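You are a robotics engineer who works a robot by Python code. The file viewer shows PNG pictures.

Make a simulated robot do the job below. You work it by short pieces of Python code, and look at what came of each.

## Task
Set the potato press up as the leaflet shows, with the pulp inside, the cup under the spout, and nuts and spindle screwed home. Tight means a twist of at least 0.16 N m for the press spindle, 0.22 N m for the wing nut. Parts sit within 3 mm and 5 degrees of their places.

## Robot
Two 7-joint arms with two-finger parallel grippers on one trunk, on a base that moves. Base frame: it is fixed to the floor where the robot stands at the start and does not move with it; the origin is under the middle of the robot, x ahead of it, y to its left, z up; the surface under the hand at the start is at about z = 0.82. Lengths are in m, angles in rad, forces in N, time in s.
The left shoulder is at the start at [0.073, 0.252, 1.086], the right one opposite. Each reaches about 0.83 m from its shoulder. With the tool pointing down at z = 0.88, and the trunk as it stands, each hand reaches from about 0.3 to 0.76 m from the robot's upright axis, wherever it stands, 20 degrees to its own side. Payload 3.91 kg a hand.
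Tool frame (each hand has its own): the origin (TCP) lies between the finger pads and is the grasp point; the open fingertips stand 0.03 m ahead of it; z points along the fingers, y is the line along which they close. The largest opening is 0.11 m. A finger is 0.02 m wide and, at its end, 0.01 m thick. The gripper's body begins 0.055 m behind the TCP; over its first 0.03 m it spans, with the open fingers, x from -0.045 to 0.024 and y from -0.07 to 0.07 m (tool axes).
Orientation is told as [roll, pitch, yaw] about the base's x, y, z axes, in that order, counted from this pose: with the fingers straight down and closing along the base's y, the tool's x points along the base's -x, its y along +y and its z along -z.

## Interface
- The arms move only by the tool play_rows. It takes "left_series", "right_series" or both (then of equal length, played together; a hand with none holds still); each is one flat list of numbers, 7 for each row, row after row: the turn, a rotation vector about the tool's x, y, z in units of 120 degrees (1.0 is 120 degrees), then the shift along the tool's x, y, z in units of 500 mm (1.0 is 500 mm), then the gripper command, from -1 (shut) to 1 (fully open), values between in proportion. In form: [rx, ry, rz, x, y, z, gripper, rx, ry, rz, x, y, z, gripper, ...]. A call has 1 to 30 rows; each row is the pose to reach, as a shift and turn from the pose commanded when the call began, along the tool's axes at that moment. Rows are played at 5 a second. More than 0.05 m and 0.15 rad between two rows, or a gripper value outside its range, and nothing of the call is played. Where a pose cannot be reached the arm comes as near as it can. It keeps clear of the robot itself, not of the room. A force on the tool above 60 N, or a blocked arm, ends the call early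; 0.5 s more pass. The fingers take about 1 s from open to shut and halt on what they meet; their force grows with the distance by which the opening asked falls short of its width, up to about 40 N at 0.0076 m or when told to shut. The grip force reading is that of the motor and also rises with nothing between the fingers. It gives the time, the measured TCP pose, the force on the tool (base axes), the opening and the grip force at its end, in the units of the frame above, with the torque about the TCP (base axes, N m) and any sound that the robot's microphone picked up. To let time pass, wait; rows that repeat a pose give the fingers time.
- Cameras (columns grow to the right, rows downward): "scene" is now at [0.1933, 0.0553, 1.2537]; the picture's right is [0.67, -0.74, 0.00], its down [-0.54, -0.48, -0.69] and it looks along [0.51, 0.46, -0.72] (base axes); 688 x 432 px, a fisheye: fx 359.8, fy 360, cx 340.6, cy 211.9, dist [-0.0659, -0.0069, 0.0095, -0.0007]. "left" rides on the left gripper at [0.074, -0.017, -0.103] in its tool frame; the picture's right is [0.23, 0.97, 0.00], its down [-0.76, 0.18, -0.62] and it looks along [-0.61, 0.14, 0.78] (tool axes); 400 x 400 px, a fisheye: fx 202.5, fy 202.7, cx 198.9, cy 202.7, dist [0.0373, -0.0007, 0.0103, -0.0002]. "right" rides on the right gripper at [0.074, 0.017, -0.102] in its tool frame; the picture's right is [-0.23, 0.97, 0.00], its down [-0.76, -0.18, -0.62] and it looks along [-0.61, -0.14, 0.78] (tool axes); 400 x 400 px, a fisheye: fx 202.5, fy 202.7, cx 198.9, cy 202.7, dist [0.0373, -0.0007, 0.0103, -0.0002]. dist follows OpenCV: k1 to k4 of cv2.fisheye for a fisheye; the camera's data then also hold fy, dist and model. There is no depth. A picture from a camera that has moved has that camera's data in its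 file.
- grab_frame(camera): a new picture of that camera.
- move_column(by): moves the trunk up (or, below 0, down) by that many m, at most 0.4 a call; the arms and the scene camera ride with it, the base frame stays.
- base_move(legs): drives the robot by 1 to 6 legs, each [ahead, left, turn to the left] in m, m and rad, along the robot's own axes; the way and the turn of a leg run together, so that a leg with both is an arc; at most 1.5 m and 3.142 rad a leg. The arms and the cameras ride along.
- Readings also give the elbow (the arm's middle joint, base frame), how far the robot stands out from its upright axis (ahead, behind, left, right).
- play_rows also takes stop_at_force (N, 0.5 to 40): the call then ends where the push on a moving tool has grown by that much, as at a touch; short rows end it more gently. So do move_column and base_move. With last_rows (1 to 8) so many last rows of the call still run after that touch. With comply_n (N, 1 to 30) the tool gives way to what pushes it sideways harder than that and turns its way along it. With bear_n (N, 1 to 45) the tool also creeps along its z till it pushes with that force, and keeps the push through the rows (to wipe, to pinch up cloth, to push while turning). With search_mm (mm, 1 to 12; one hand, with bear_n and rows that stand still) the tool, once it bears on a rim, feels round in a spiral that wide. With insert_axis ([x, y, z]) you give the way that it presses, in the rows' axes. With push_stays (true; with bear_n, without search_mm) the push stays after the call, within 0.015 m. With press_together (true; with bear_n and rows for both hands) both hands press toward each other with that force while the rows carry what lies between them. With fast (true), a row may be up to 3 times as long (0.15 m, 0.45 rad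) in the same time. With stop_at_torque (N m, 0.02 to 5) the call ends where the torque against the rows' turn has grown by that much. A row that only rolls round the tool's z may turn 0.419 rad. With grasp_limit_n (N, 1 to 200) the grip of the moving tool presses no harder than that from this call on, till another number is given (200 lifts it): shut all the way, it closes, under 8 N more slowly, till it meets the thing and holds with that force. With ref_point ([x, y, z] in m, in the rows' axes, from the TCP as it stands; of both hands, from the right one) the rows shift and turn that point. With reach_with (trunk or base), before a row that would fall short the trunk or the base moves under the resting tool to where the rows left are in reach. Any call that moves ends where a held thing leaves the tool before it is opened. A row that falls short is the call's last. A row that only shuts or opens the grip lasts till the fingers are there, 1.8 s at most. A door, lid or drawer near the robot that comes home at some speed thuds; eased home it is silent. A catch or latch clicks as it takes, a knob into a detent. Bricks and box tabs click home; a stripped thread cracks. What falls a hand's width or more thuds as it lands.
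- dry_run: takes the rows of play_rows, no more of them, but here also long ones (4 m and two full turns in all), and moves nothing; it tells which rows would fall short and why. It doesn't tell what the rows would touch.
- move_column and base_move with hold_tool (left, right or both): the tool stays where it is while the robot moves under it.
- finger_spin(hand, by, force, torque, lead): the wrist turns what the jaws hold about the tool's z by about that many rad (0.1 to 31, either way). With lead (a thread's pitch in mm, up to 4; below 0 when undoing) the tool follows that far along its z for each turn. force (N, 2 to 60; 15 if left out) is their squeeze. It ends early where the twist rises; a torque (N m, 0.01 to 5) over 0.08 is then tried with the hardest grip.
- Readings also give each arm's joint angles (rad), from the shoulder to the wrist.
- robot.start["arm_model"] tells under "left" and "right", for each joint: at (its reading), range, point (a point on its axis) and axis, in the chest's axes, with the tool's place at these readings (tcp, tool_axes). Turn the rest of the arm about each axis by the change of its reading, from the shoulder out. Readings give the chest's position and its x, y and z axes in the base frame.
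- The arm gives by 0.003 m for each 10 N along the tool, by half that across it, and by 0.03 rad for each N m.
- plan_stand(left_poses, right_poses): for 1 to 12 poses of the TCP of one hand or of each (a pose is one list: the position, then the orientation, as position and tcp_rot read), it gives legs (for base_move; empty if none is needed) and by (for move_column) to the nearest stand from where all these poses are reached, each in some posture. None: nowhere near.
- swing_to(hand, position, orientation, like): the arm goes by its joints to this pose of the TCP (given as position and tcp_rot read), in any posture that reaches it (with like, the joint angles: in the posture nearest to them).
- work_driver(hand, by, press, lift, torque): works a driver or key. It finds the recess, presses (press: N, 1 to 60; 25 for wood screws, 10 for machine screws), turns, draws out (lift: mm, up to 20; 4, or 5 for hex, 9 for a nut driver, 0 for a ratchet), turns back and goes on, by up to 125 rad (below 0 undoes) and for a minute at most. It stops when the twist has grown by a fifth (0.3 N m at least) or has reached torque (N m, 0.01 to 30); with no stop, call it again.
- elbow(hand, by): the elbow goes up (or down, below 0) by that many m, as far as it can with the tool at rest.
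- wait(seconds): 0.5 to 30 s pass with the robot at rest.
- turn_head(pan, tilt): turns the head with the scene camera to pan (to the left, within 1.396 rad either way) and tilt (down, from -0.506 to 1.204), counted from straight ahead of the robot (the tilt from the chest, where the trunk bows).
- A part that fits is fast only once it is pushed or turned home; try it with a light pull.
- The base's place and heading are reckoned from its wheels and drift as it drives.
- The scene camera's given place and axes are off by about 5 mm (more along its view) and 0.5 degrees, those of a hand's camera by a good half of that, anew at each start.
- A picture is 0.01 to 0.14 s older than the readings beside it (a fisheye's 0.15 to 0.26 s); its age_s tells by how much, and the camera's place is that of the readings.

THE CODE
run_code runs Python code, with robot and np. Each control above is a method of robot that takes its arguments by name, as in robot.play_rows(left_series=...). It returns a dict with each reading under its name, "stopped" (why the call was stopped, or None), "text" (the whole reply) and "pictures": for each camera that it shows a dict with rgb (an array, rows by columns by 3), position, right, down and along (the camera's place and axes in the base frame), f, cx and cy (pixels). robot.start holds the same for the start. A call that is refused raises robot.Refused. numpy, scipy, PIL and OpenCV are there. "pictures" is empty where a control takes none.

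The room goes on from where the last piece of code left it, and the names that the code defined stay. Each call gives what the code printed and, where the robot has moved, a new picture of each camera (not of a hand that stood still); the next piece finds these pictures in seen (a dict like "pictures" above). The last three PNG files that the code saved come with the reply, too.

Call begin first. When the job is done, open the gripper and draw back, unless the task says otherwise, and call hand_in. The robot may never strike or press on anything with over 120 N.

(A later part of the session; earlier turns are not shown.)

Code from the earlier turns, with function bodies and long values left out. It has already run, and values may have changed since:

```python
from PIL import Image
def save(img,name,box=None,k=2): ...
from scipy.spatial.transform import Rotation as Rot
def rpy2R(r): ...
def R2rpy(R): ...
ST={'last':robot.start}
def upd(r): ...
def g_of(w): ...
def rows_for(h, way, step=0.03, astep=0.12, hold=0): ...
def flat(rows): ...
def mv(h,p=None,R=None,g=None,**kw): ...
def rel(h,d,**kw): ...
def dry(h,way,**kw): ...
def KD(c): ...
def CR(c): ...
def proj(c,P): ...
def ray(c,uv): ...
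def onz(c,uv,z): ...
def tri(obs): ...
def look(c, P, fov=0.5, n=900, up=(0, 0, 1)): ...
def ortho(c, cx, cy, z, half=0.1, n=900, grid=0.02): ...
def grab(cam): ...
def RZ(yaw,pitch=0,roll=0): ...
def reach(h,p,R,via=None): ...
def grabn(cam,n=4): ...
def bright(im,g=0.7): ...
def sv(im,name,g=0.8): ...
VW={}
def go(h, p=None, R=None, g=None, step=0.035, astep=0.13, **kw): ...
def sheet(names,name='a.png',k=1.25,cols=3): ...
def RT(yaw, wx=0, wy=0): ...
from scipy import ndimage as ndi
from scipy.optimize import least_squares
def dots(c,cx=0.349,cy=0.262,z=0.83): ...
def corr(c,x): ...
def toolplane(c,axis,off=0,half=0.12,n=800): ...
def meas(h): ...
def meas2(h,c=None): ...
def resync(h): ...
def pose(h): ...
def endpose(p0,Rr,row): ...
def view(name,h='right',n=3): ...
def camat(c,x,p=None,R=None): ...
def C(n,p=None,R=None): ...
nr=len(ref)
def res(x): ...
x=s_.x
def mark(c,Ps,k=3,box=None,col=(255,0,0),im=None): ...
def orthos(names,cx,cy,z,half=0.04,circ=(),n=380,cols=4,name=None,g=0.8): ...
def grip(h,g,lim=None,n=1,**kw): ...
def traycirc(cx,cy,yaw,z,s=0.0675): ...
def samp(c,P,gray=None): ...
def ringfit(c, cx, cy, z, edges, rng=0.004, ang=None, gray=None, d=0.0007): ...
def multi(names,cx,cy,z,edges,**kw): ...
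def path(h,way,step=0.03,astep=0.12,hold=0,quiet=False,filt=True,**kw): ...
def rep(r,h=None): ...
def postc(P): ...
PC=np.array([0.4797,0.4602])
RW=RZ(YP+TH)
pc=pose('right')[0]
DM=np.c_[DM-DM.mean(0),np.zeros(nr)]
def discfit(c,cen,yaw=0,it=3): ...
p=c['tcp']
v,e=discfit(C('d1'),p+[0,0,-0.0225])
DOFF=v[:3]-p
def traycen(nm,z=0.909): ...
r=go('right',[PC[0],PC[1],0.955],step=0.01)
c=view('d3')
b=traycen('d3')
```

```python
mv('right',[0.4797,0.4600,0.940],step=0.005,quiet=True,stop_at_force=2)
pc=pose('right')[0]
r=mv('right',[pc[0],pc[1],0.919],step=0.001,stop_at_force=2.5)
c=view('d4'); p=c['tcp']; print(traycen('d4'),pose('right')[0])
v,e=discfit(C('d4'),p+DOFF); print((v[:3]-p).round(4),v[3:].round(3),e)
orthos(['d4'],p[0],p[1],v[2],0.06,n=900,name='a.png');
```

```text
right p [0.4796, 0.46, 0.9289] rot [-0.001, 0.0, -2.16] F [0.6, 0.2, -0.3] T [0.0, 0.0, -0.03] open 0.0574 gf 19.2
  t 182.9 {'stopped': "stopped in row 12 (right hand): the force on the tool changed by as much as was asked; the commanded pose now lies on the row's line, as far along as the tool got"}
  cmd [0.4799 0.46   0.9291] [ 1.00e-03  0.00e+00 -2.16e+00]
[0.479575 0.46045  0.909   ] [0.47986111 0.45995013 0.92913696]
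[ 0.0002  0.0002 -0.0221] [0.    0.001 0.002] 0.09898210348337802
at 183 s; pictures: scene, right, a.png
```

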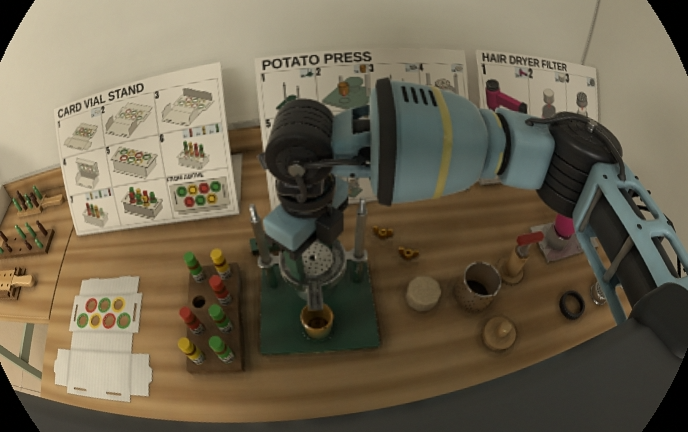

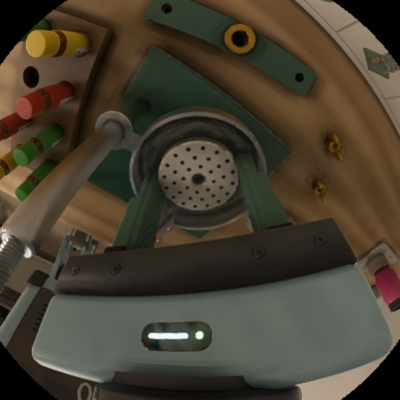

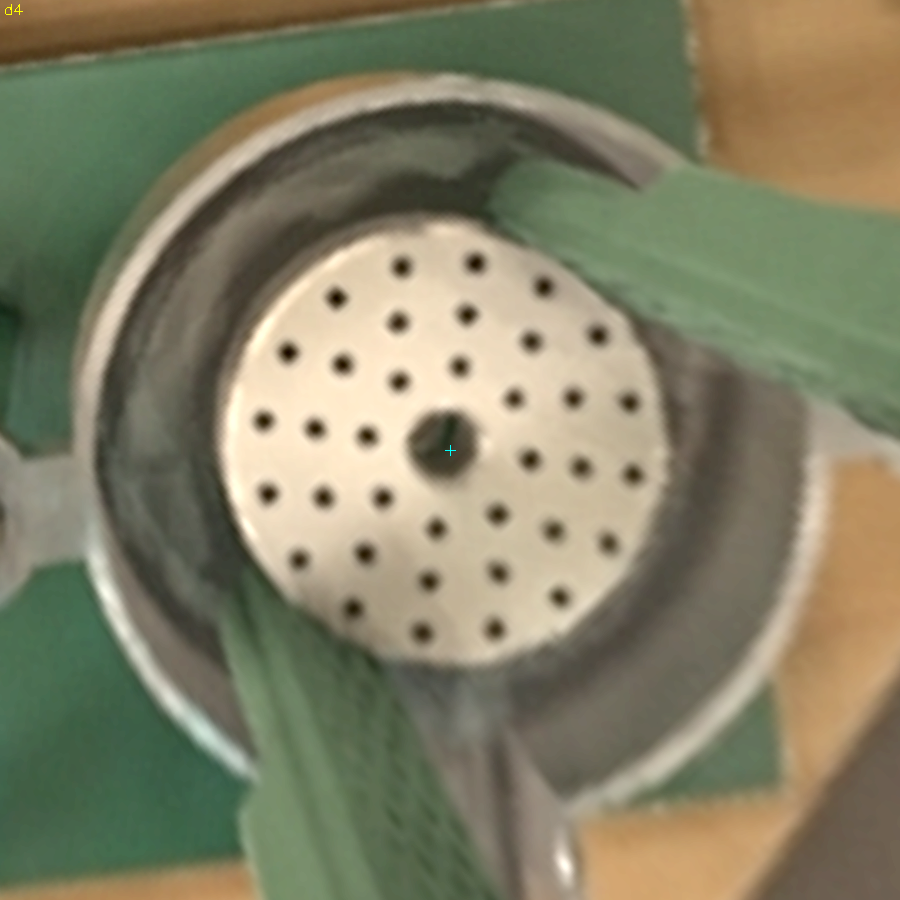

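```python
pc=pose('right')[0]
r=mv('right',[pc[0],pc[1],0.919],step=0.001,stop_at_force=4)
c=view('d5'); p=c['tcp']; print(traycen('d5'),pose('right')[0])
v,e=discfit(C('d5'),p+DOFF); print((v[:3]-p).round(4),v[3:].round(3),e)
orthos(['d5'],p[0],p[1],v[2],0.06,n=900,name='a.png');
```

```text
right p [0.4797, 0.4611, 0.9268] rot [-0.001, 0.0, -2.16] F [-1.0, 0.3, 0.2] T [-0.01, -0.03, -0.02] open 0.0574 gf 19.6
  t 185.5 {'stopped': "stopped in row 8 (right hand): the force on the tool changed by as much as was asked; the commanded pose now lies on the row's line, as far along as the tool got"}
  cmd [0.4799 0.46   0.9268] [ 1.00e-03  0.00e+00 -2.16e+00]
[0.4792   0.459825 0.909   ] [0.47986111 0.45995013 0.92680786]
[ 0.0002  0.0001 -0.0222] [-0.001  0.003  0.002] 0.09838067501908776
at 186 s; pictures: scene, right, a.png
```

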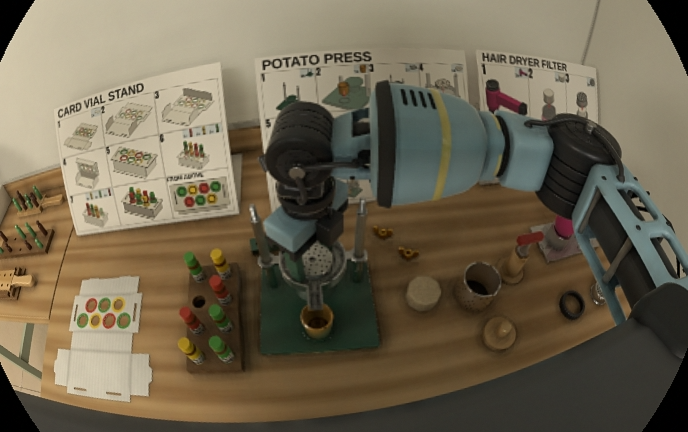

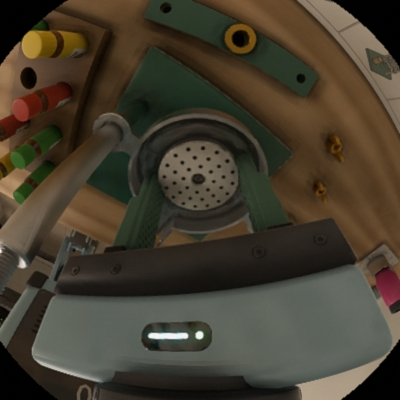

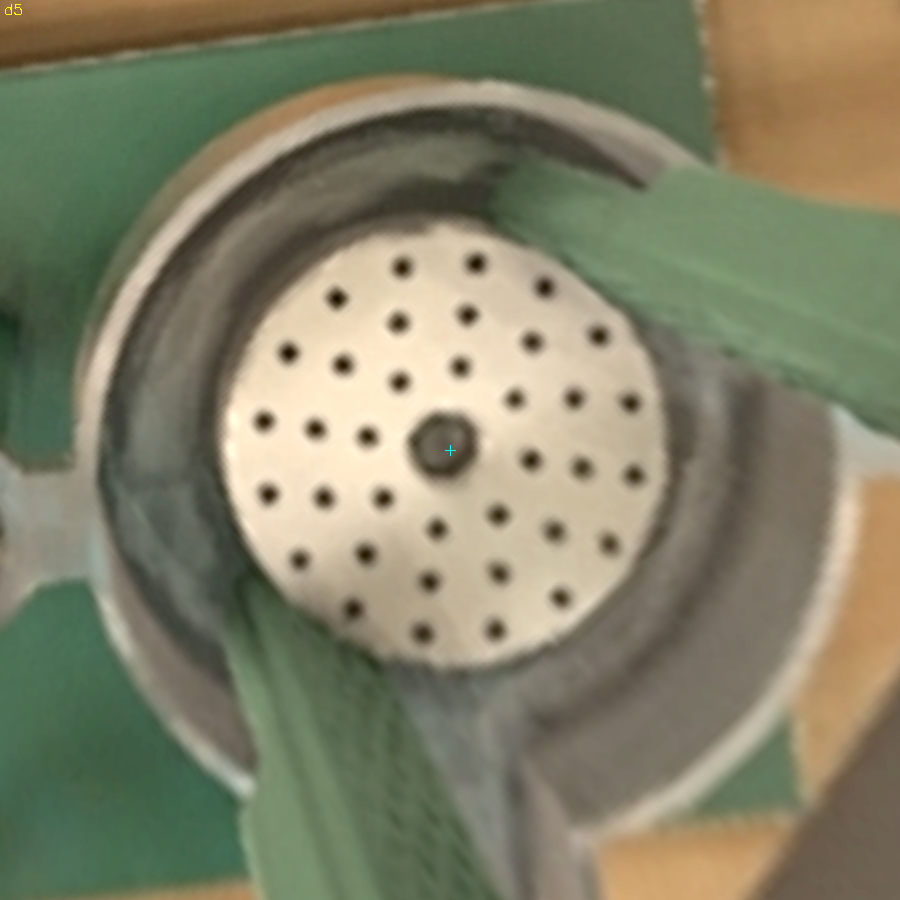

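```python
r=grip('right',g_of(0.066),n=3)
go('right',pose('right')[0]+[0,0,0.03],step=0.006); c=view('d6')
v,e=discfit(C('d6',*c['cmd']),np.r_[PC,0.904]); print(v.round(4),e, traycen('d6'))
go('right',pose('right')[0]+[0,0,0.04],step=0.02); c=view('d7')
v2,e=discfit(C('d7',*c['cmd']),np.r_[PC,0.904]); print(v2.round(4),e, traycen('d7'))
go('right',[PC[0],PC[1],1.09]); go('right',[0.46,0.19,1.09],g=g_of(0.1)); go('right',[0.46,0.19,1.02]); view('b0')
BC=multi(['k0','k5','k12','k13','k8','b0'],0.462,0.19,0.882,[(0.0355,-1),(0.0325,1)],rng=0.008)
orthos(['k0','k5','k6','k7','k12','k13','k8','b0'],BC[0],BC[1],BC[2],0.06,circ=[(BC[0],BC[1],BC[2],0.0355),(BC[0],BC[1],0.82,0.0355)],name='a.png');
```

```text
right p [0.4798, 0.461, 0.9268] rot [-0.001, 0.0, -2.16] F [0.7, -0.3, 0.1] T [0.04, -0.02, -0.03] open 0.0666 gf 0.1
  cmd [0.4799 0.46   0.9268] [ 1.00e-03  0.00e+00 -2.16e+00]
[ 0.4802  0.4592  0.9043 -0.0029  0.0029  0.0036] 0.09067436681073278 [0.479325 0.4592   0.909   ]
[0.4794 0.4598 0.9035 0.0022 0.003  0.0036] 0.09484265533584332 [0.47845  0.460075 0.909   ]
[0.4644 0.1924 0.8789] [[0.5, -1.9], [2.2, -0.8], [-0.4, 2.5], [0.2, -0.1], [0.0, -2.6], [-1.0, 2.4]]
at 195 s; pictures: scene, right, a.png
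```

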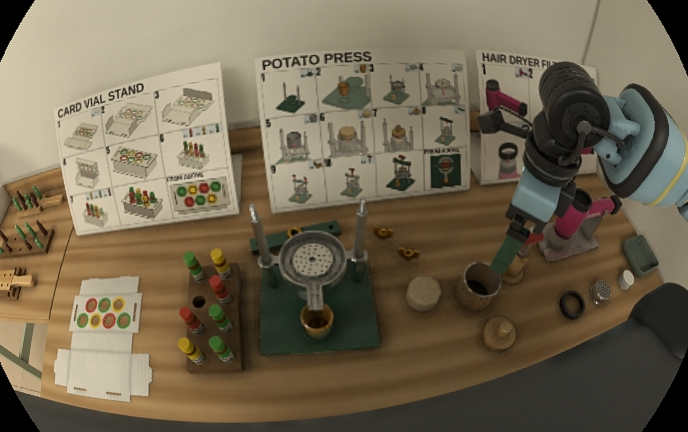

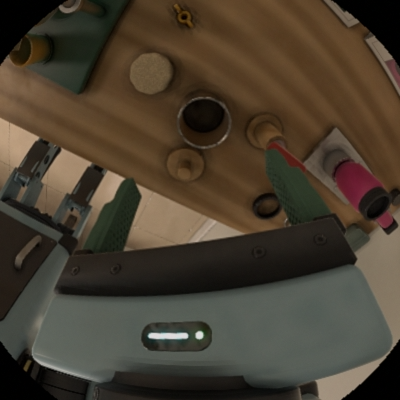

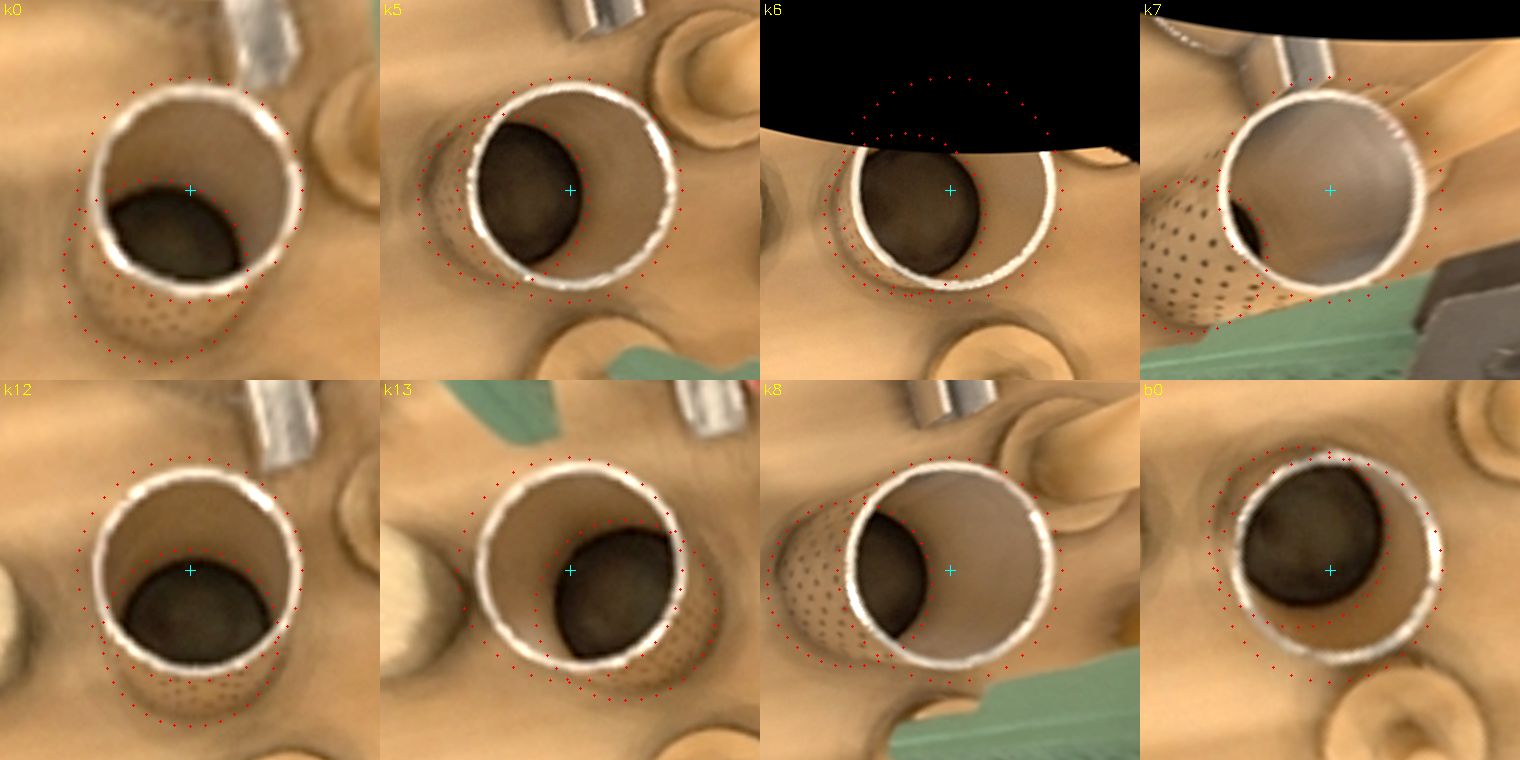

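```python
BC=multi(['k0','k5','k12','k13','k8','b0','k7'],0.466,0.19,0.876,[(0.0342,-1),(0.0310,1)],rng=0.005)
orthos(['k0','k5','k6','k7','k12','k13','k8','b0'],BC[0],BC[1],BC[2],0.06,circ=[(BC[0],BC[1],BC[2],0.0342),(BC[0],BC[1],0.82,0.0342)],name='a.png');
orthos(['k0','k5','k6','k7','k12','k13','k8','d0'],0.463,0.282,0.848,0.05,circ=[(0.463,0.282,0.848,0.0275),(0.463,0.282,0.82,0.0275)],name='b.png');
orthos(['k0','k1','k2','k6','k12','k13','k3','b0'],0.386,0.158,0.83,0.05,circ=[(0.386,0.158,0.83,0.029)],name='c.png');
```

```text
[0.4663 0.19   0.8748] [[-0.1, -0.2], [0.2, -0.6], [-0.3, 0.6], [-0.3, -0.2], [-0.2, -0.4], [-0.8, 0.3], [0.3, 0.0]]
at 195 s; pictures: a.png, b.png, c.png
```

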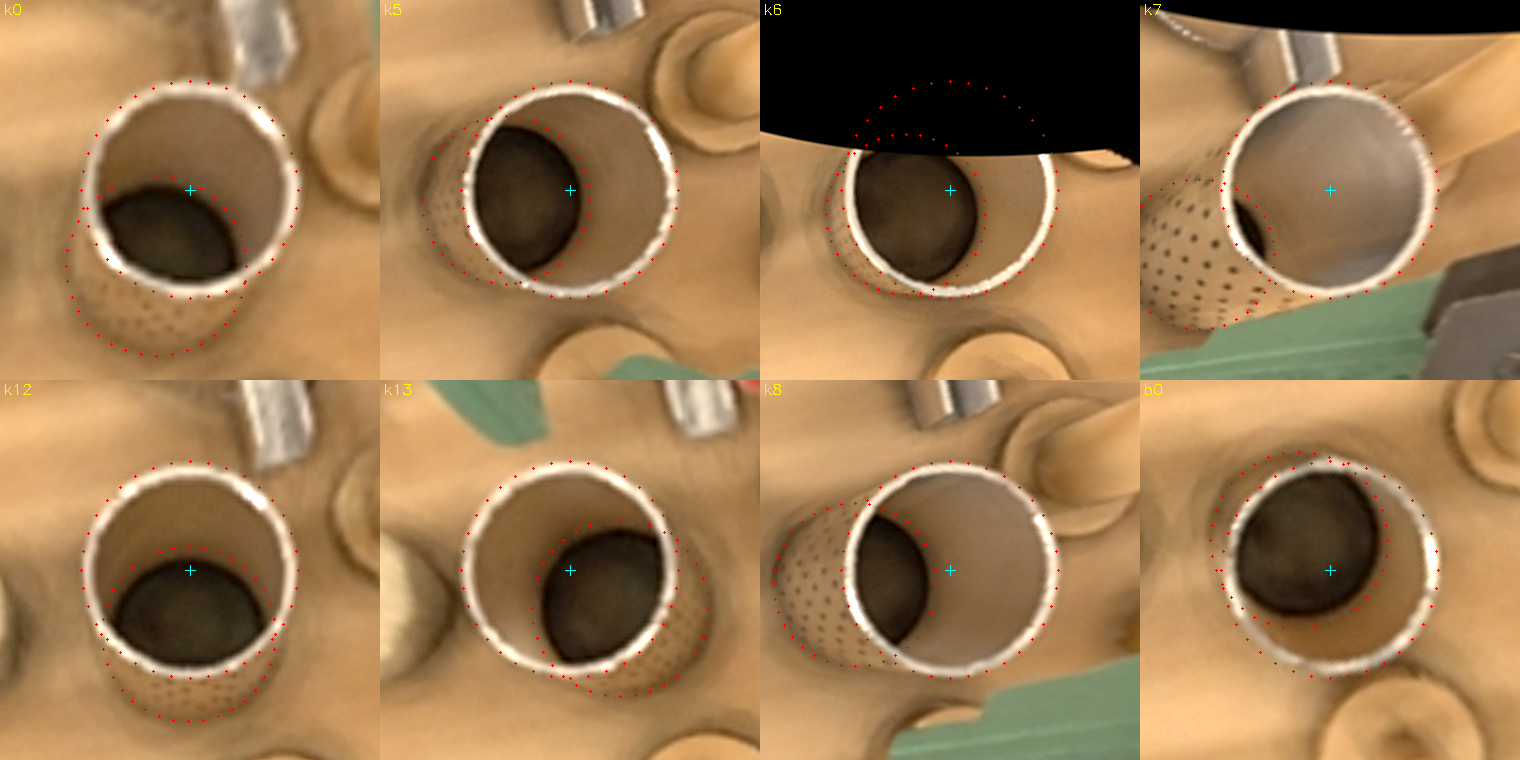

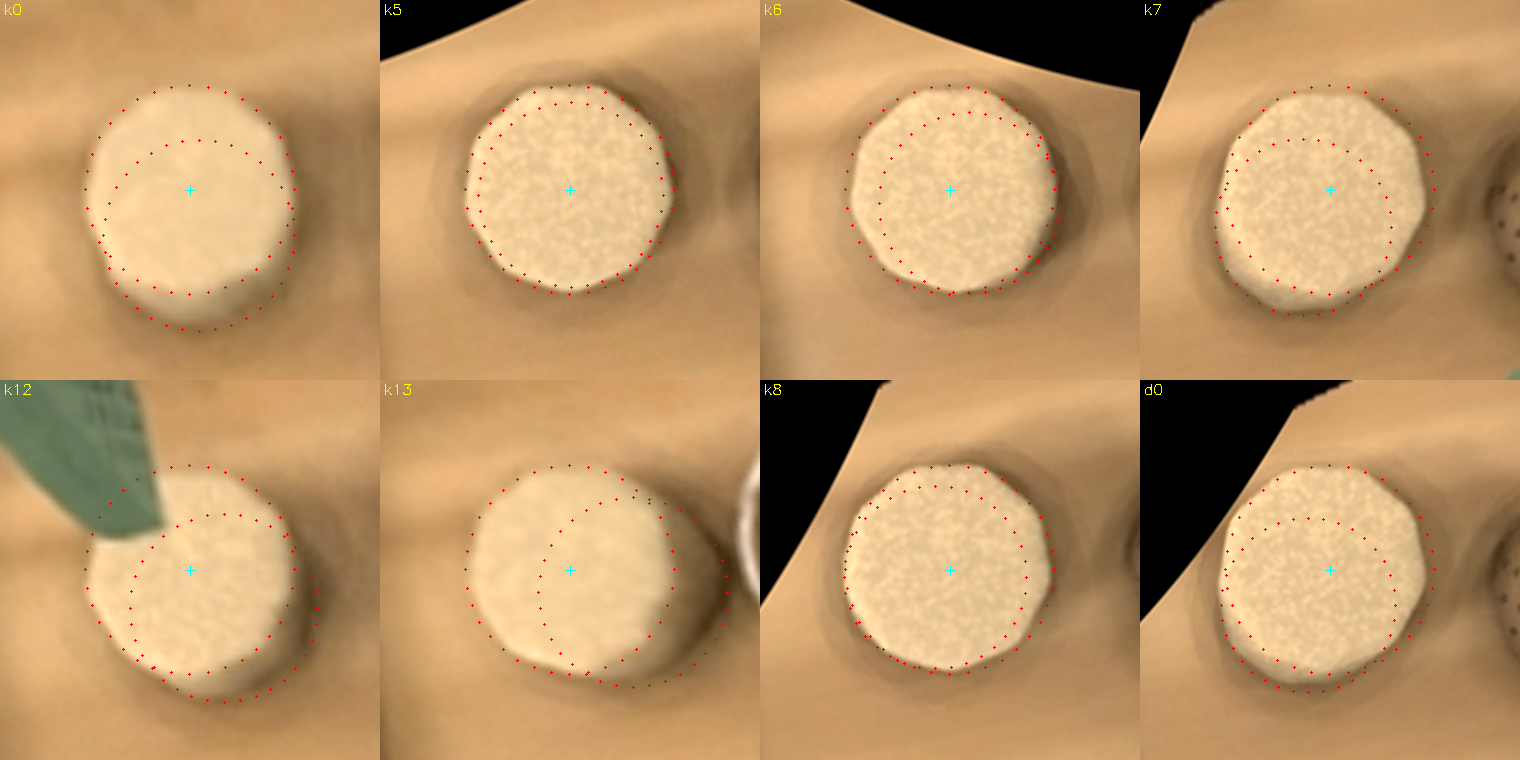

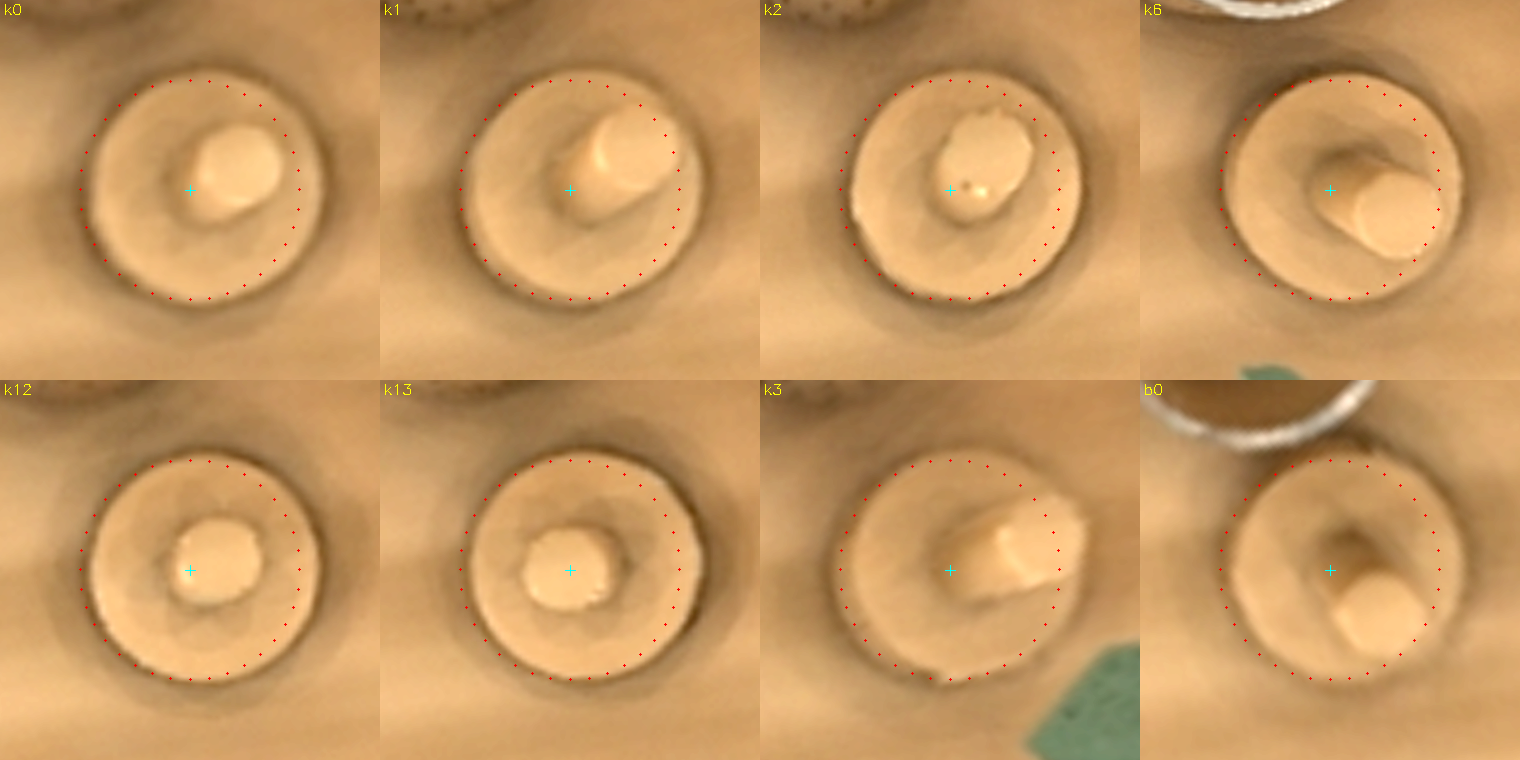

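```python
go('right',[BC[0],BC[1],1.0],RZ(-1.0),g=g_of(0.088))
go('right',[BC[0],BC[1],0.935]); c=view('b1')
b=ringfit(C('b1',*c['cmd']),BC[0],BC[1],0.875,[(0.0342,-1),(0.0310,1)]); print(b)
r=mv('right',[b[0],b[1],0.879],step=0.008,stop_at_force=4)
if not r['stopped']:
    r=grip('right',-1,18,n=3)
    r=rel('right',[0,0,0.02],step=0.005)
    r=rel('right',[0,0,0.09],step=0.02)
    c=view('b2'); p=c['tcp']
    b=ringfit(C('b2'),p[0],p[1],p[2]-0.004,[(0.0342,-1),(0.0310,1)]); print(b-p)
    orthos(['b2'],p[0],p[1],b[2],0.06,n=900,circ=[(b[0],b[1],b[2],0.034),(b[0],b[1],b[2]-0.055,0.034),(b[0],b[1],b[2]-0.055,0.031)],name='a.png');
```

```text
[0.46677474 0.19134752 0.875     ]
right p [0.4658, 0.192, 0.8779] rot [-0.001, 0.0, -1.001] F [-0.7, -0.7, -0.6] T [0.02, -0.03, -0.01] open 0.0882 gf 0.1
  cmd [0.4668 0.1913 0.8786] [-0.  0. -1.]
right p [0.4666, 0.1912, 0.8784] rot [-0.003, 0.0, -1.001] F [-0.2, 0.6, 0.7] T [0.0, -0.01, 0.01] open 0.0662 gf 16.4
  cmd [0.4668 0.1913 0.8786] [-0.  0. -1.]
right p [0.4669, 0.1922, 0.8993] rot [-0.001, 0.0, -1.001] F [-0.2, 0.4, -1.1] T [0.0, 0.01, 0.03] open 0.0662 gf 16.2
  cmd [0.4668 0.1914 0.8987] [-0.     0.    -1.001]
right p [0.4668, 0.1915, 0.9877] rot [-0.001, 0.0, -1.001] F [1.3, -0.4, -1.5] T [0.02, 0.0, -0.03] open 0.0662 gf 16.6
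  cmd [0.467  0.1912 0.9885] [-0.     0.    -1.001]
[ 0.00083333 -0.001      -0.004     ]
at 206 s; pictures: scene, right, a.png
```

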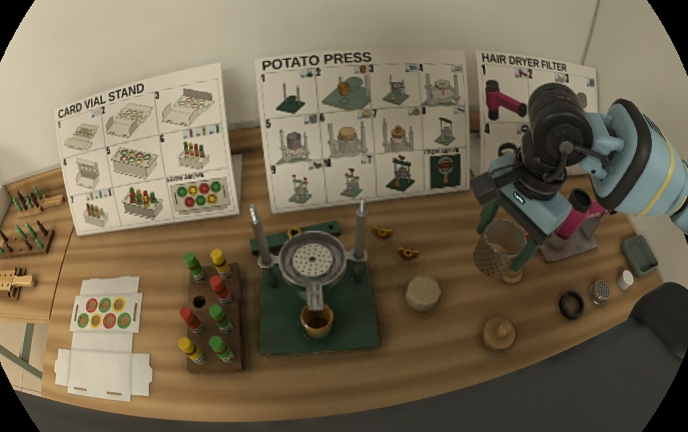

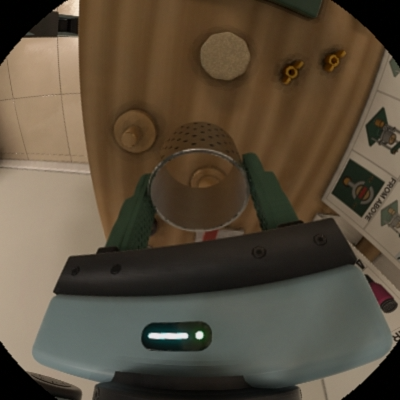

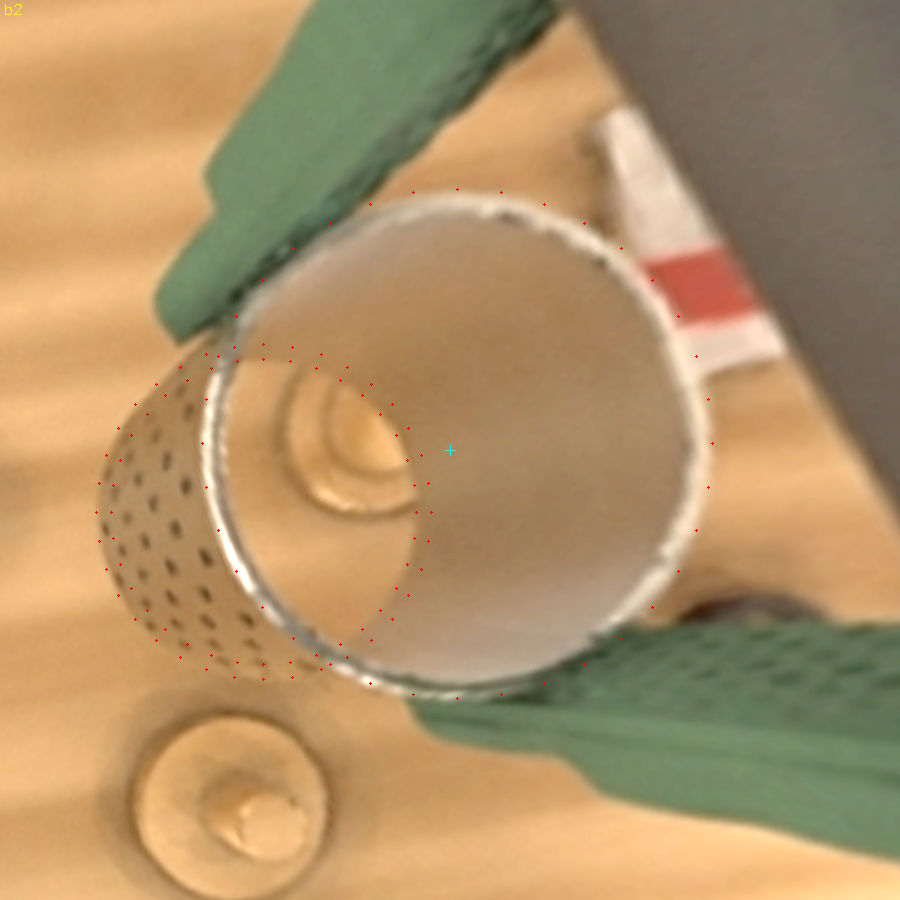

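```python
DCp=np.array([0.4798,0.4595]); BO=np.array([-0.0011,0,0])
go('right',[0.467,0.2,1.115],RW); T=DCp-(RW@BO)[:2]; go('right',[T[0],T[1],1.115])
go('right',[T[0],T[1],1.02],step=0.02); c=view('b3')
r=go('right',[T[0],T[1],0.972],step=0.01); c=view('b4'); rep(r,'right')
ims=[]
for nm in ('b3','b4'):
    c=VW[nm]; cc=C(nm,*c['cmd']); bp=c['cmd'][0]+c['cmd'][1]@BO
    print(traycen(nm),bp)
    ims.append(orthos([cc],DCp[0],DCp[1],0.904,0.06,n=750,circ=[(DCp[0],DCp[1],0.904,0.0295),(bp[0],bp[1],bp[2]-0.059,0.034),(PC[0],PC[1],0.909,0.0503)]))
Image.fromarray(np.hstack(ims)).save('a.png')
sv(look(grabn('scene'),[PC[0],PC[1],0.92],fov=0.35,n=900),'b.png')
```

```text
right p [0.48, 0.4608, 0.9717] rot [0.001, 0.004, -2.159] F [0.3, -0.4, -1.1] T [-0.02, 0.0, 0.01] open 0.0662 gf 16.3
[0.479325 0.459575 0.909   ] [0.47987158 0.45965959 1.01994333]
[0.479825 0.4607   0.909   ] [0.47978518 0.45946999 0.97187095]
at 215 s; pictures: scene, right, a.png, b.png
```

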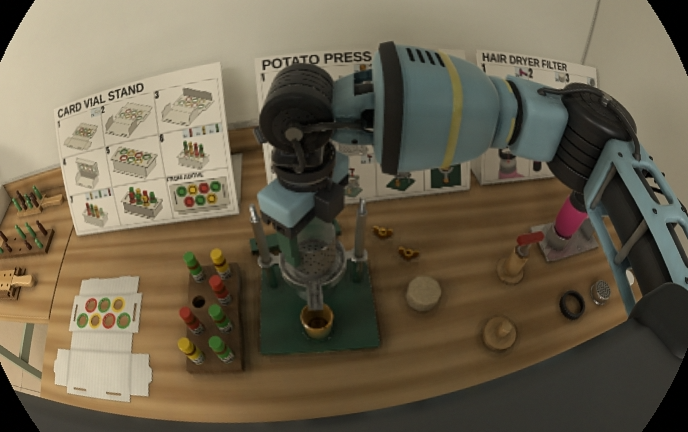

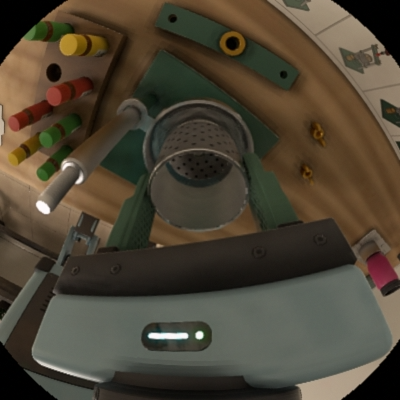

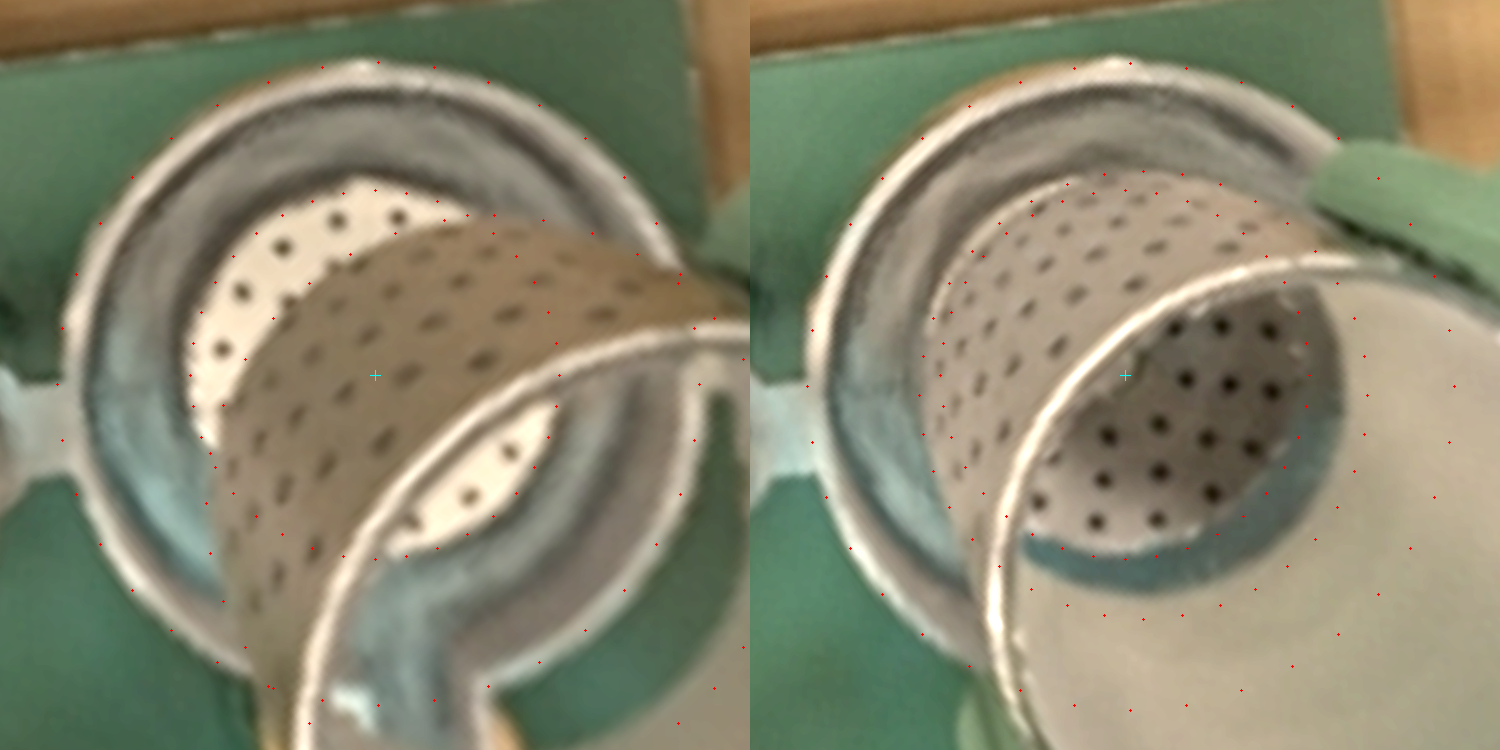

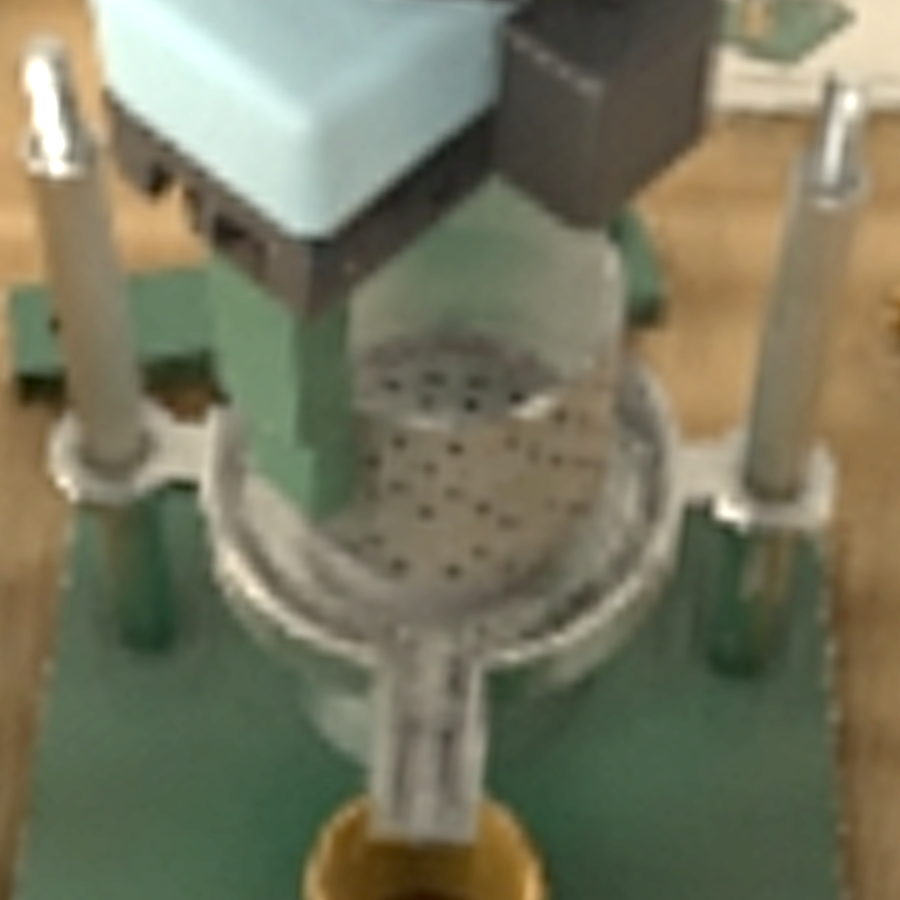

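```python
pc=pose('right')[0]
mv('right',[pc[0]+0.0004,pc[1]+0.0005,0.968],quiet=True)
pc=pose('right')[0]
r=mv('right',[pc[0],pc[1],0.946],step=0.001,stop_at_force=4)
c=view('b5'); rep(ST['last'],'right')
orthos(['b5'],DCp[0],DCp[1],0.904,0.06,n=900,name='a.png');
```

```text
right p [0.4814, 0.4617, 0.9543] rot [0.001, 0.001, -2.157] F [0.2, -0.1, 0.6] T [-0.02, 0.05, 0.0] open 0.0662 gf 16.3
  t 219.3 {'stopped': "stopped in row 18 (right hand): the force on the tool changed by as much as was asked; the commanded pose now lies on the row's line, as far along as the tool got"}
  cmd [0.4809 0.4609 0.954 ] [ 1.00e-03  3.00e-03 -2.16e+00]
right p [0.4814, 0.4617, 0.9543] rot [0.001, 0.001, -2.157] F [-0.8, -0.9, 0.1] T [-0.01, 0.05, 0.02] open 0.0662 gf 16.2
at 220 s; pictures: scene, right, a.png
```

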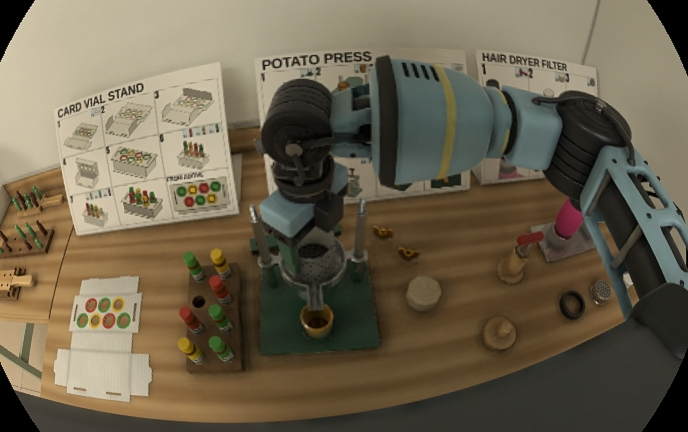

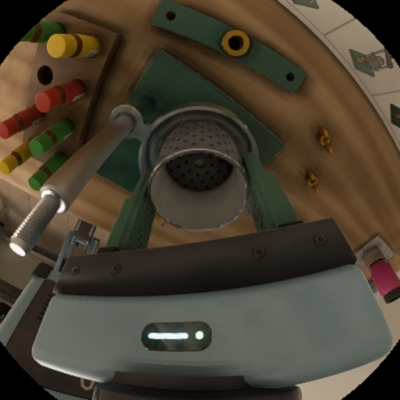

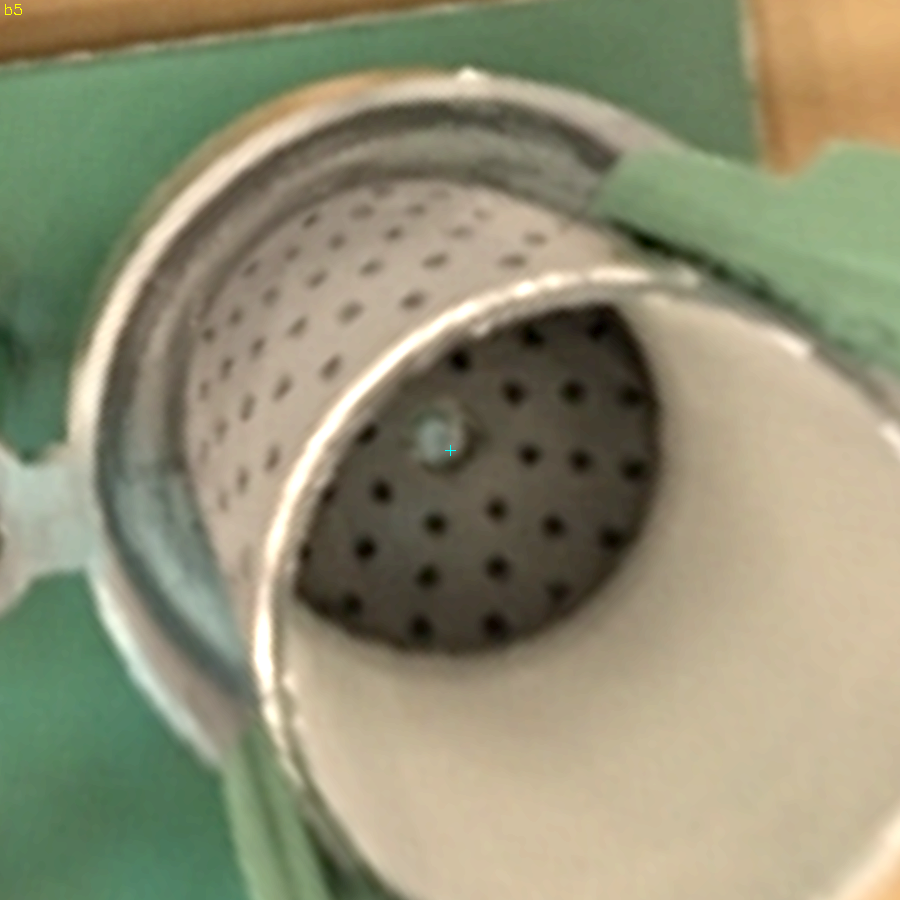

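```python
r=grip('right',g_of(0.082),n=3)
def baskcen(nm,z=0.9505):
    c=VW[nm]; return ringfit(C(nm,*c['cmd']),PC[0],PC[1],z,[(0.0340,-1),(0.0310,1)],rng=0.004)
go('right',pose('right')[0]+[0,0,0.045],step=0.01); c=view('b6'); print(baskcen('b6'))
go('right',[PC[0],PC[1],1.09]); c=view('b7'); print(baskcen('b7'))
go('right',[PC[0],PC[1],1.09],RZ(-0.9)); c=view('b8'); print(baskcen('b8'))
BK=multi(['b6','b7','b8'],PC[0],PC[1],0.9505,[(0.0340,-1),(0.0310,1)])
orthos(['b6','b7','b8'],BK[0],BK[1],0.9505,0.06,n=500,circ=[(BK[0],BK[1],0.9505,0.034)],name='a.png');
go('right',[0.463,0.2825,1.09],RZ(-1.5)); go('right',[0.463,0.2825,0.95],RZ(-1.5)); view('u0')
go('right',[0.463,0.2825,0.91],RZ(-1.5)); view('u1')
UC=multi(['k5','k6','k7','k8','d0','u0','u1','b2'],0.463,0.2825,0.846,[(0.0268,-1)])
orthos(['u0','u1'],UC[0],UC[1],UC[2],0.04,n=700,circ=[(UC[0],UC[1],UC[2],0.0275),(UC[0],UC[1],0.82,0.0275)],name='b.png');
```

```text
right p [0.4815, 0.4616, 0.9543] rot [-0.003, 0.002, -2.164] F [-0.3, 0.5, -0.2] T [0.02, 0.0, -0.03] open 0.0816 gf 0.0
  cmd [0.4809 0.4609 0.954 ] [ 1.00e-03  3.00e-03 -2.16e+00]
[0.48136667 0.46086667 0.9505    ]
[0.4827     0.46103333 0.9505    ]
[0.48086667 0.46053333 0.9505    ]
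[0.4812 0.46   0.9478] [[0.5, -0.2], [-0.3, 0.3], [0.2, -0.2]]
[0.4643 0.2825 0.8436] [[0.2, -0.3], [-0.7, -0.5], [0.4, -0.0], [0.3, -0.2], [-0.8, 1.5], [-0.4, -0.4], [0.2, 0.4], [-0.2, -0.1]]
at 232 s; pictures: scene, right, a.png, b.png
```

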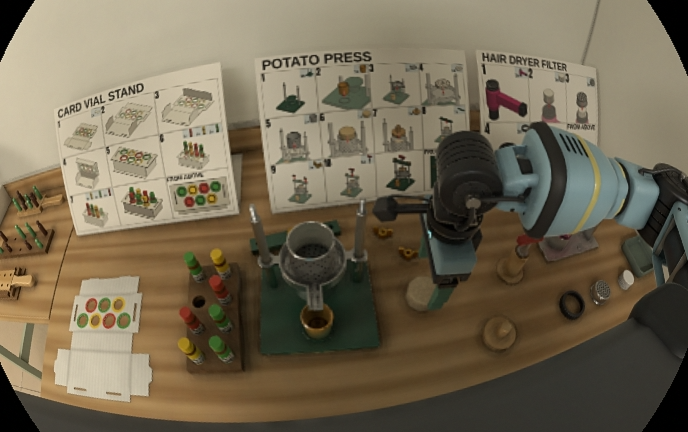

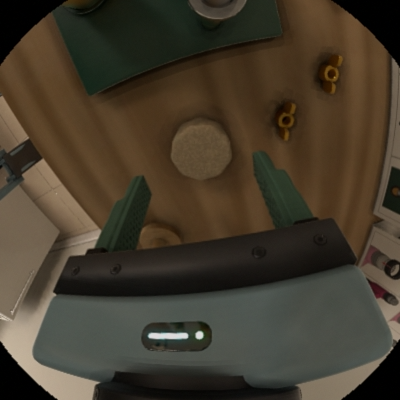

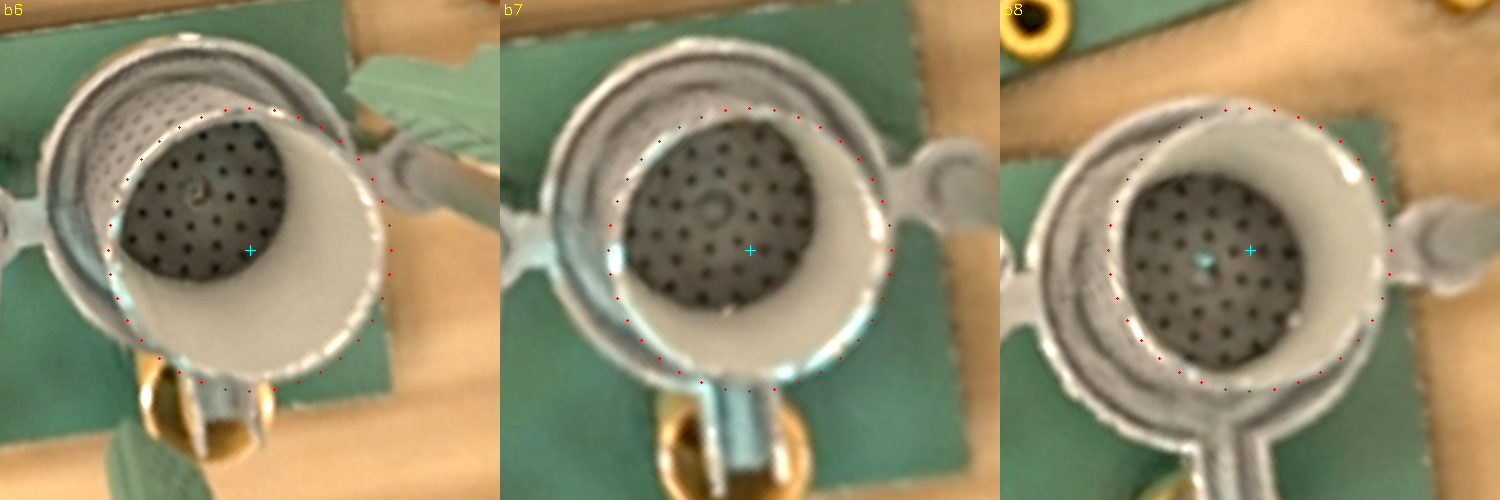

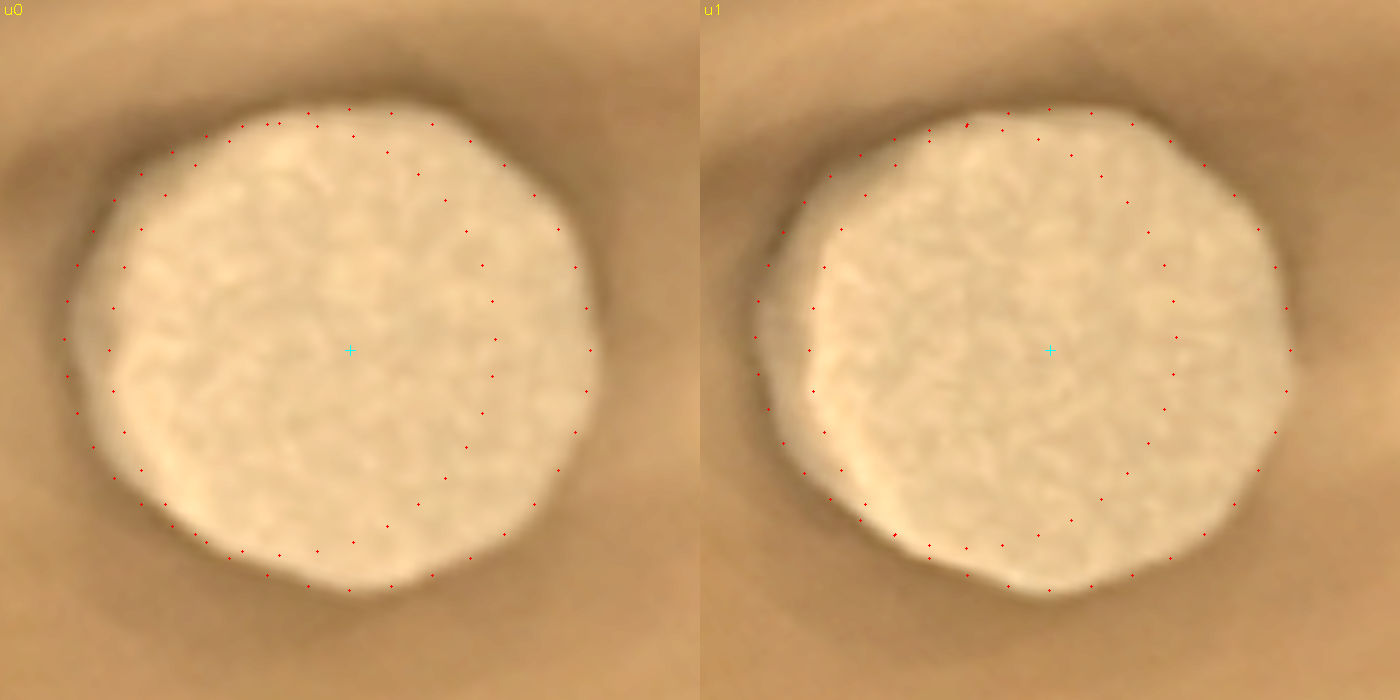

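```python
r=mv('right',[0.4642,0.2821,0.866],g=g_of(0.072),step=0.008,stop_at_force=4)
r=grip('right',-1,8,n=4)
r=rel('right',[0,0,0.015],step=0.003)
r=rel('right',[0,0,0.04],step=0.01)
c=view('u2'); p=c['tcp']
orthos(['u2'],p[0],p[1],p[2]-0.021,0.045,n=800,circ=[(p[0],p[1],p[2]-0.021,0.028),(p[0],p[1],p[2]-0.046,0.028)],name='a.png');
sv(look(grabn('scene'),p+[0,0,-0.03],fov=0.3,n=700),'b.png')
```

```text
right p [0.4626, 0.2803, 0.8659] rot [-0.002, -0.002, -1.503] F [-0.3, 0.7, -0.2] T [-0.04, -0.01, 0.01] open 0.0715 gf 0.1
  cmd [0.4639 0.2817 0.8659] [-1.000e-03 -1.000e-03 -1.501e+00]
right p [0.4626, 0.2802, 0.8658] rot [-0.004, -0.002, -1.503] F [0.5, 0.6, -0.3] T [0.0, 0.02, -0.01] open 0.0551 gf 5.0
  cmd [0.4639 0.2817 0.8659] [-1.000e-03 -1.000e-03 -1.501e+00]
right p [0.4635, 0.2794, 0.8793] rot [-0.002, -0.002, -1.503] F [0.6, 0.3, -0.6] T [-0.04, 0.04, -0.01] open 0.0551 gf 4.6
  cmd [0.4637 0.2813 0.8807] [-1.000e-03 -1.000e-03 -1.502e+00]
right p [0.4649, 0.2815, 0.9222] rot [-0.002, -0.002, -1.503] F [-0.5, 0.9, -0.9] T [0.0, 0.02, 0.03] open 0.0551 gf 4.5
  cmd [0.464  0.2812 0.9209] [-1.000e-03 -1.000e-03 -1.502e+00]
at 239 s; pictures: scene, right, a.png, b.png
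```

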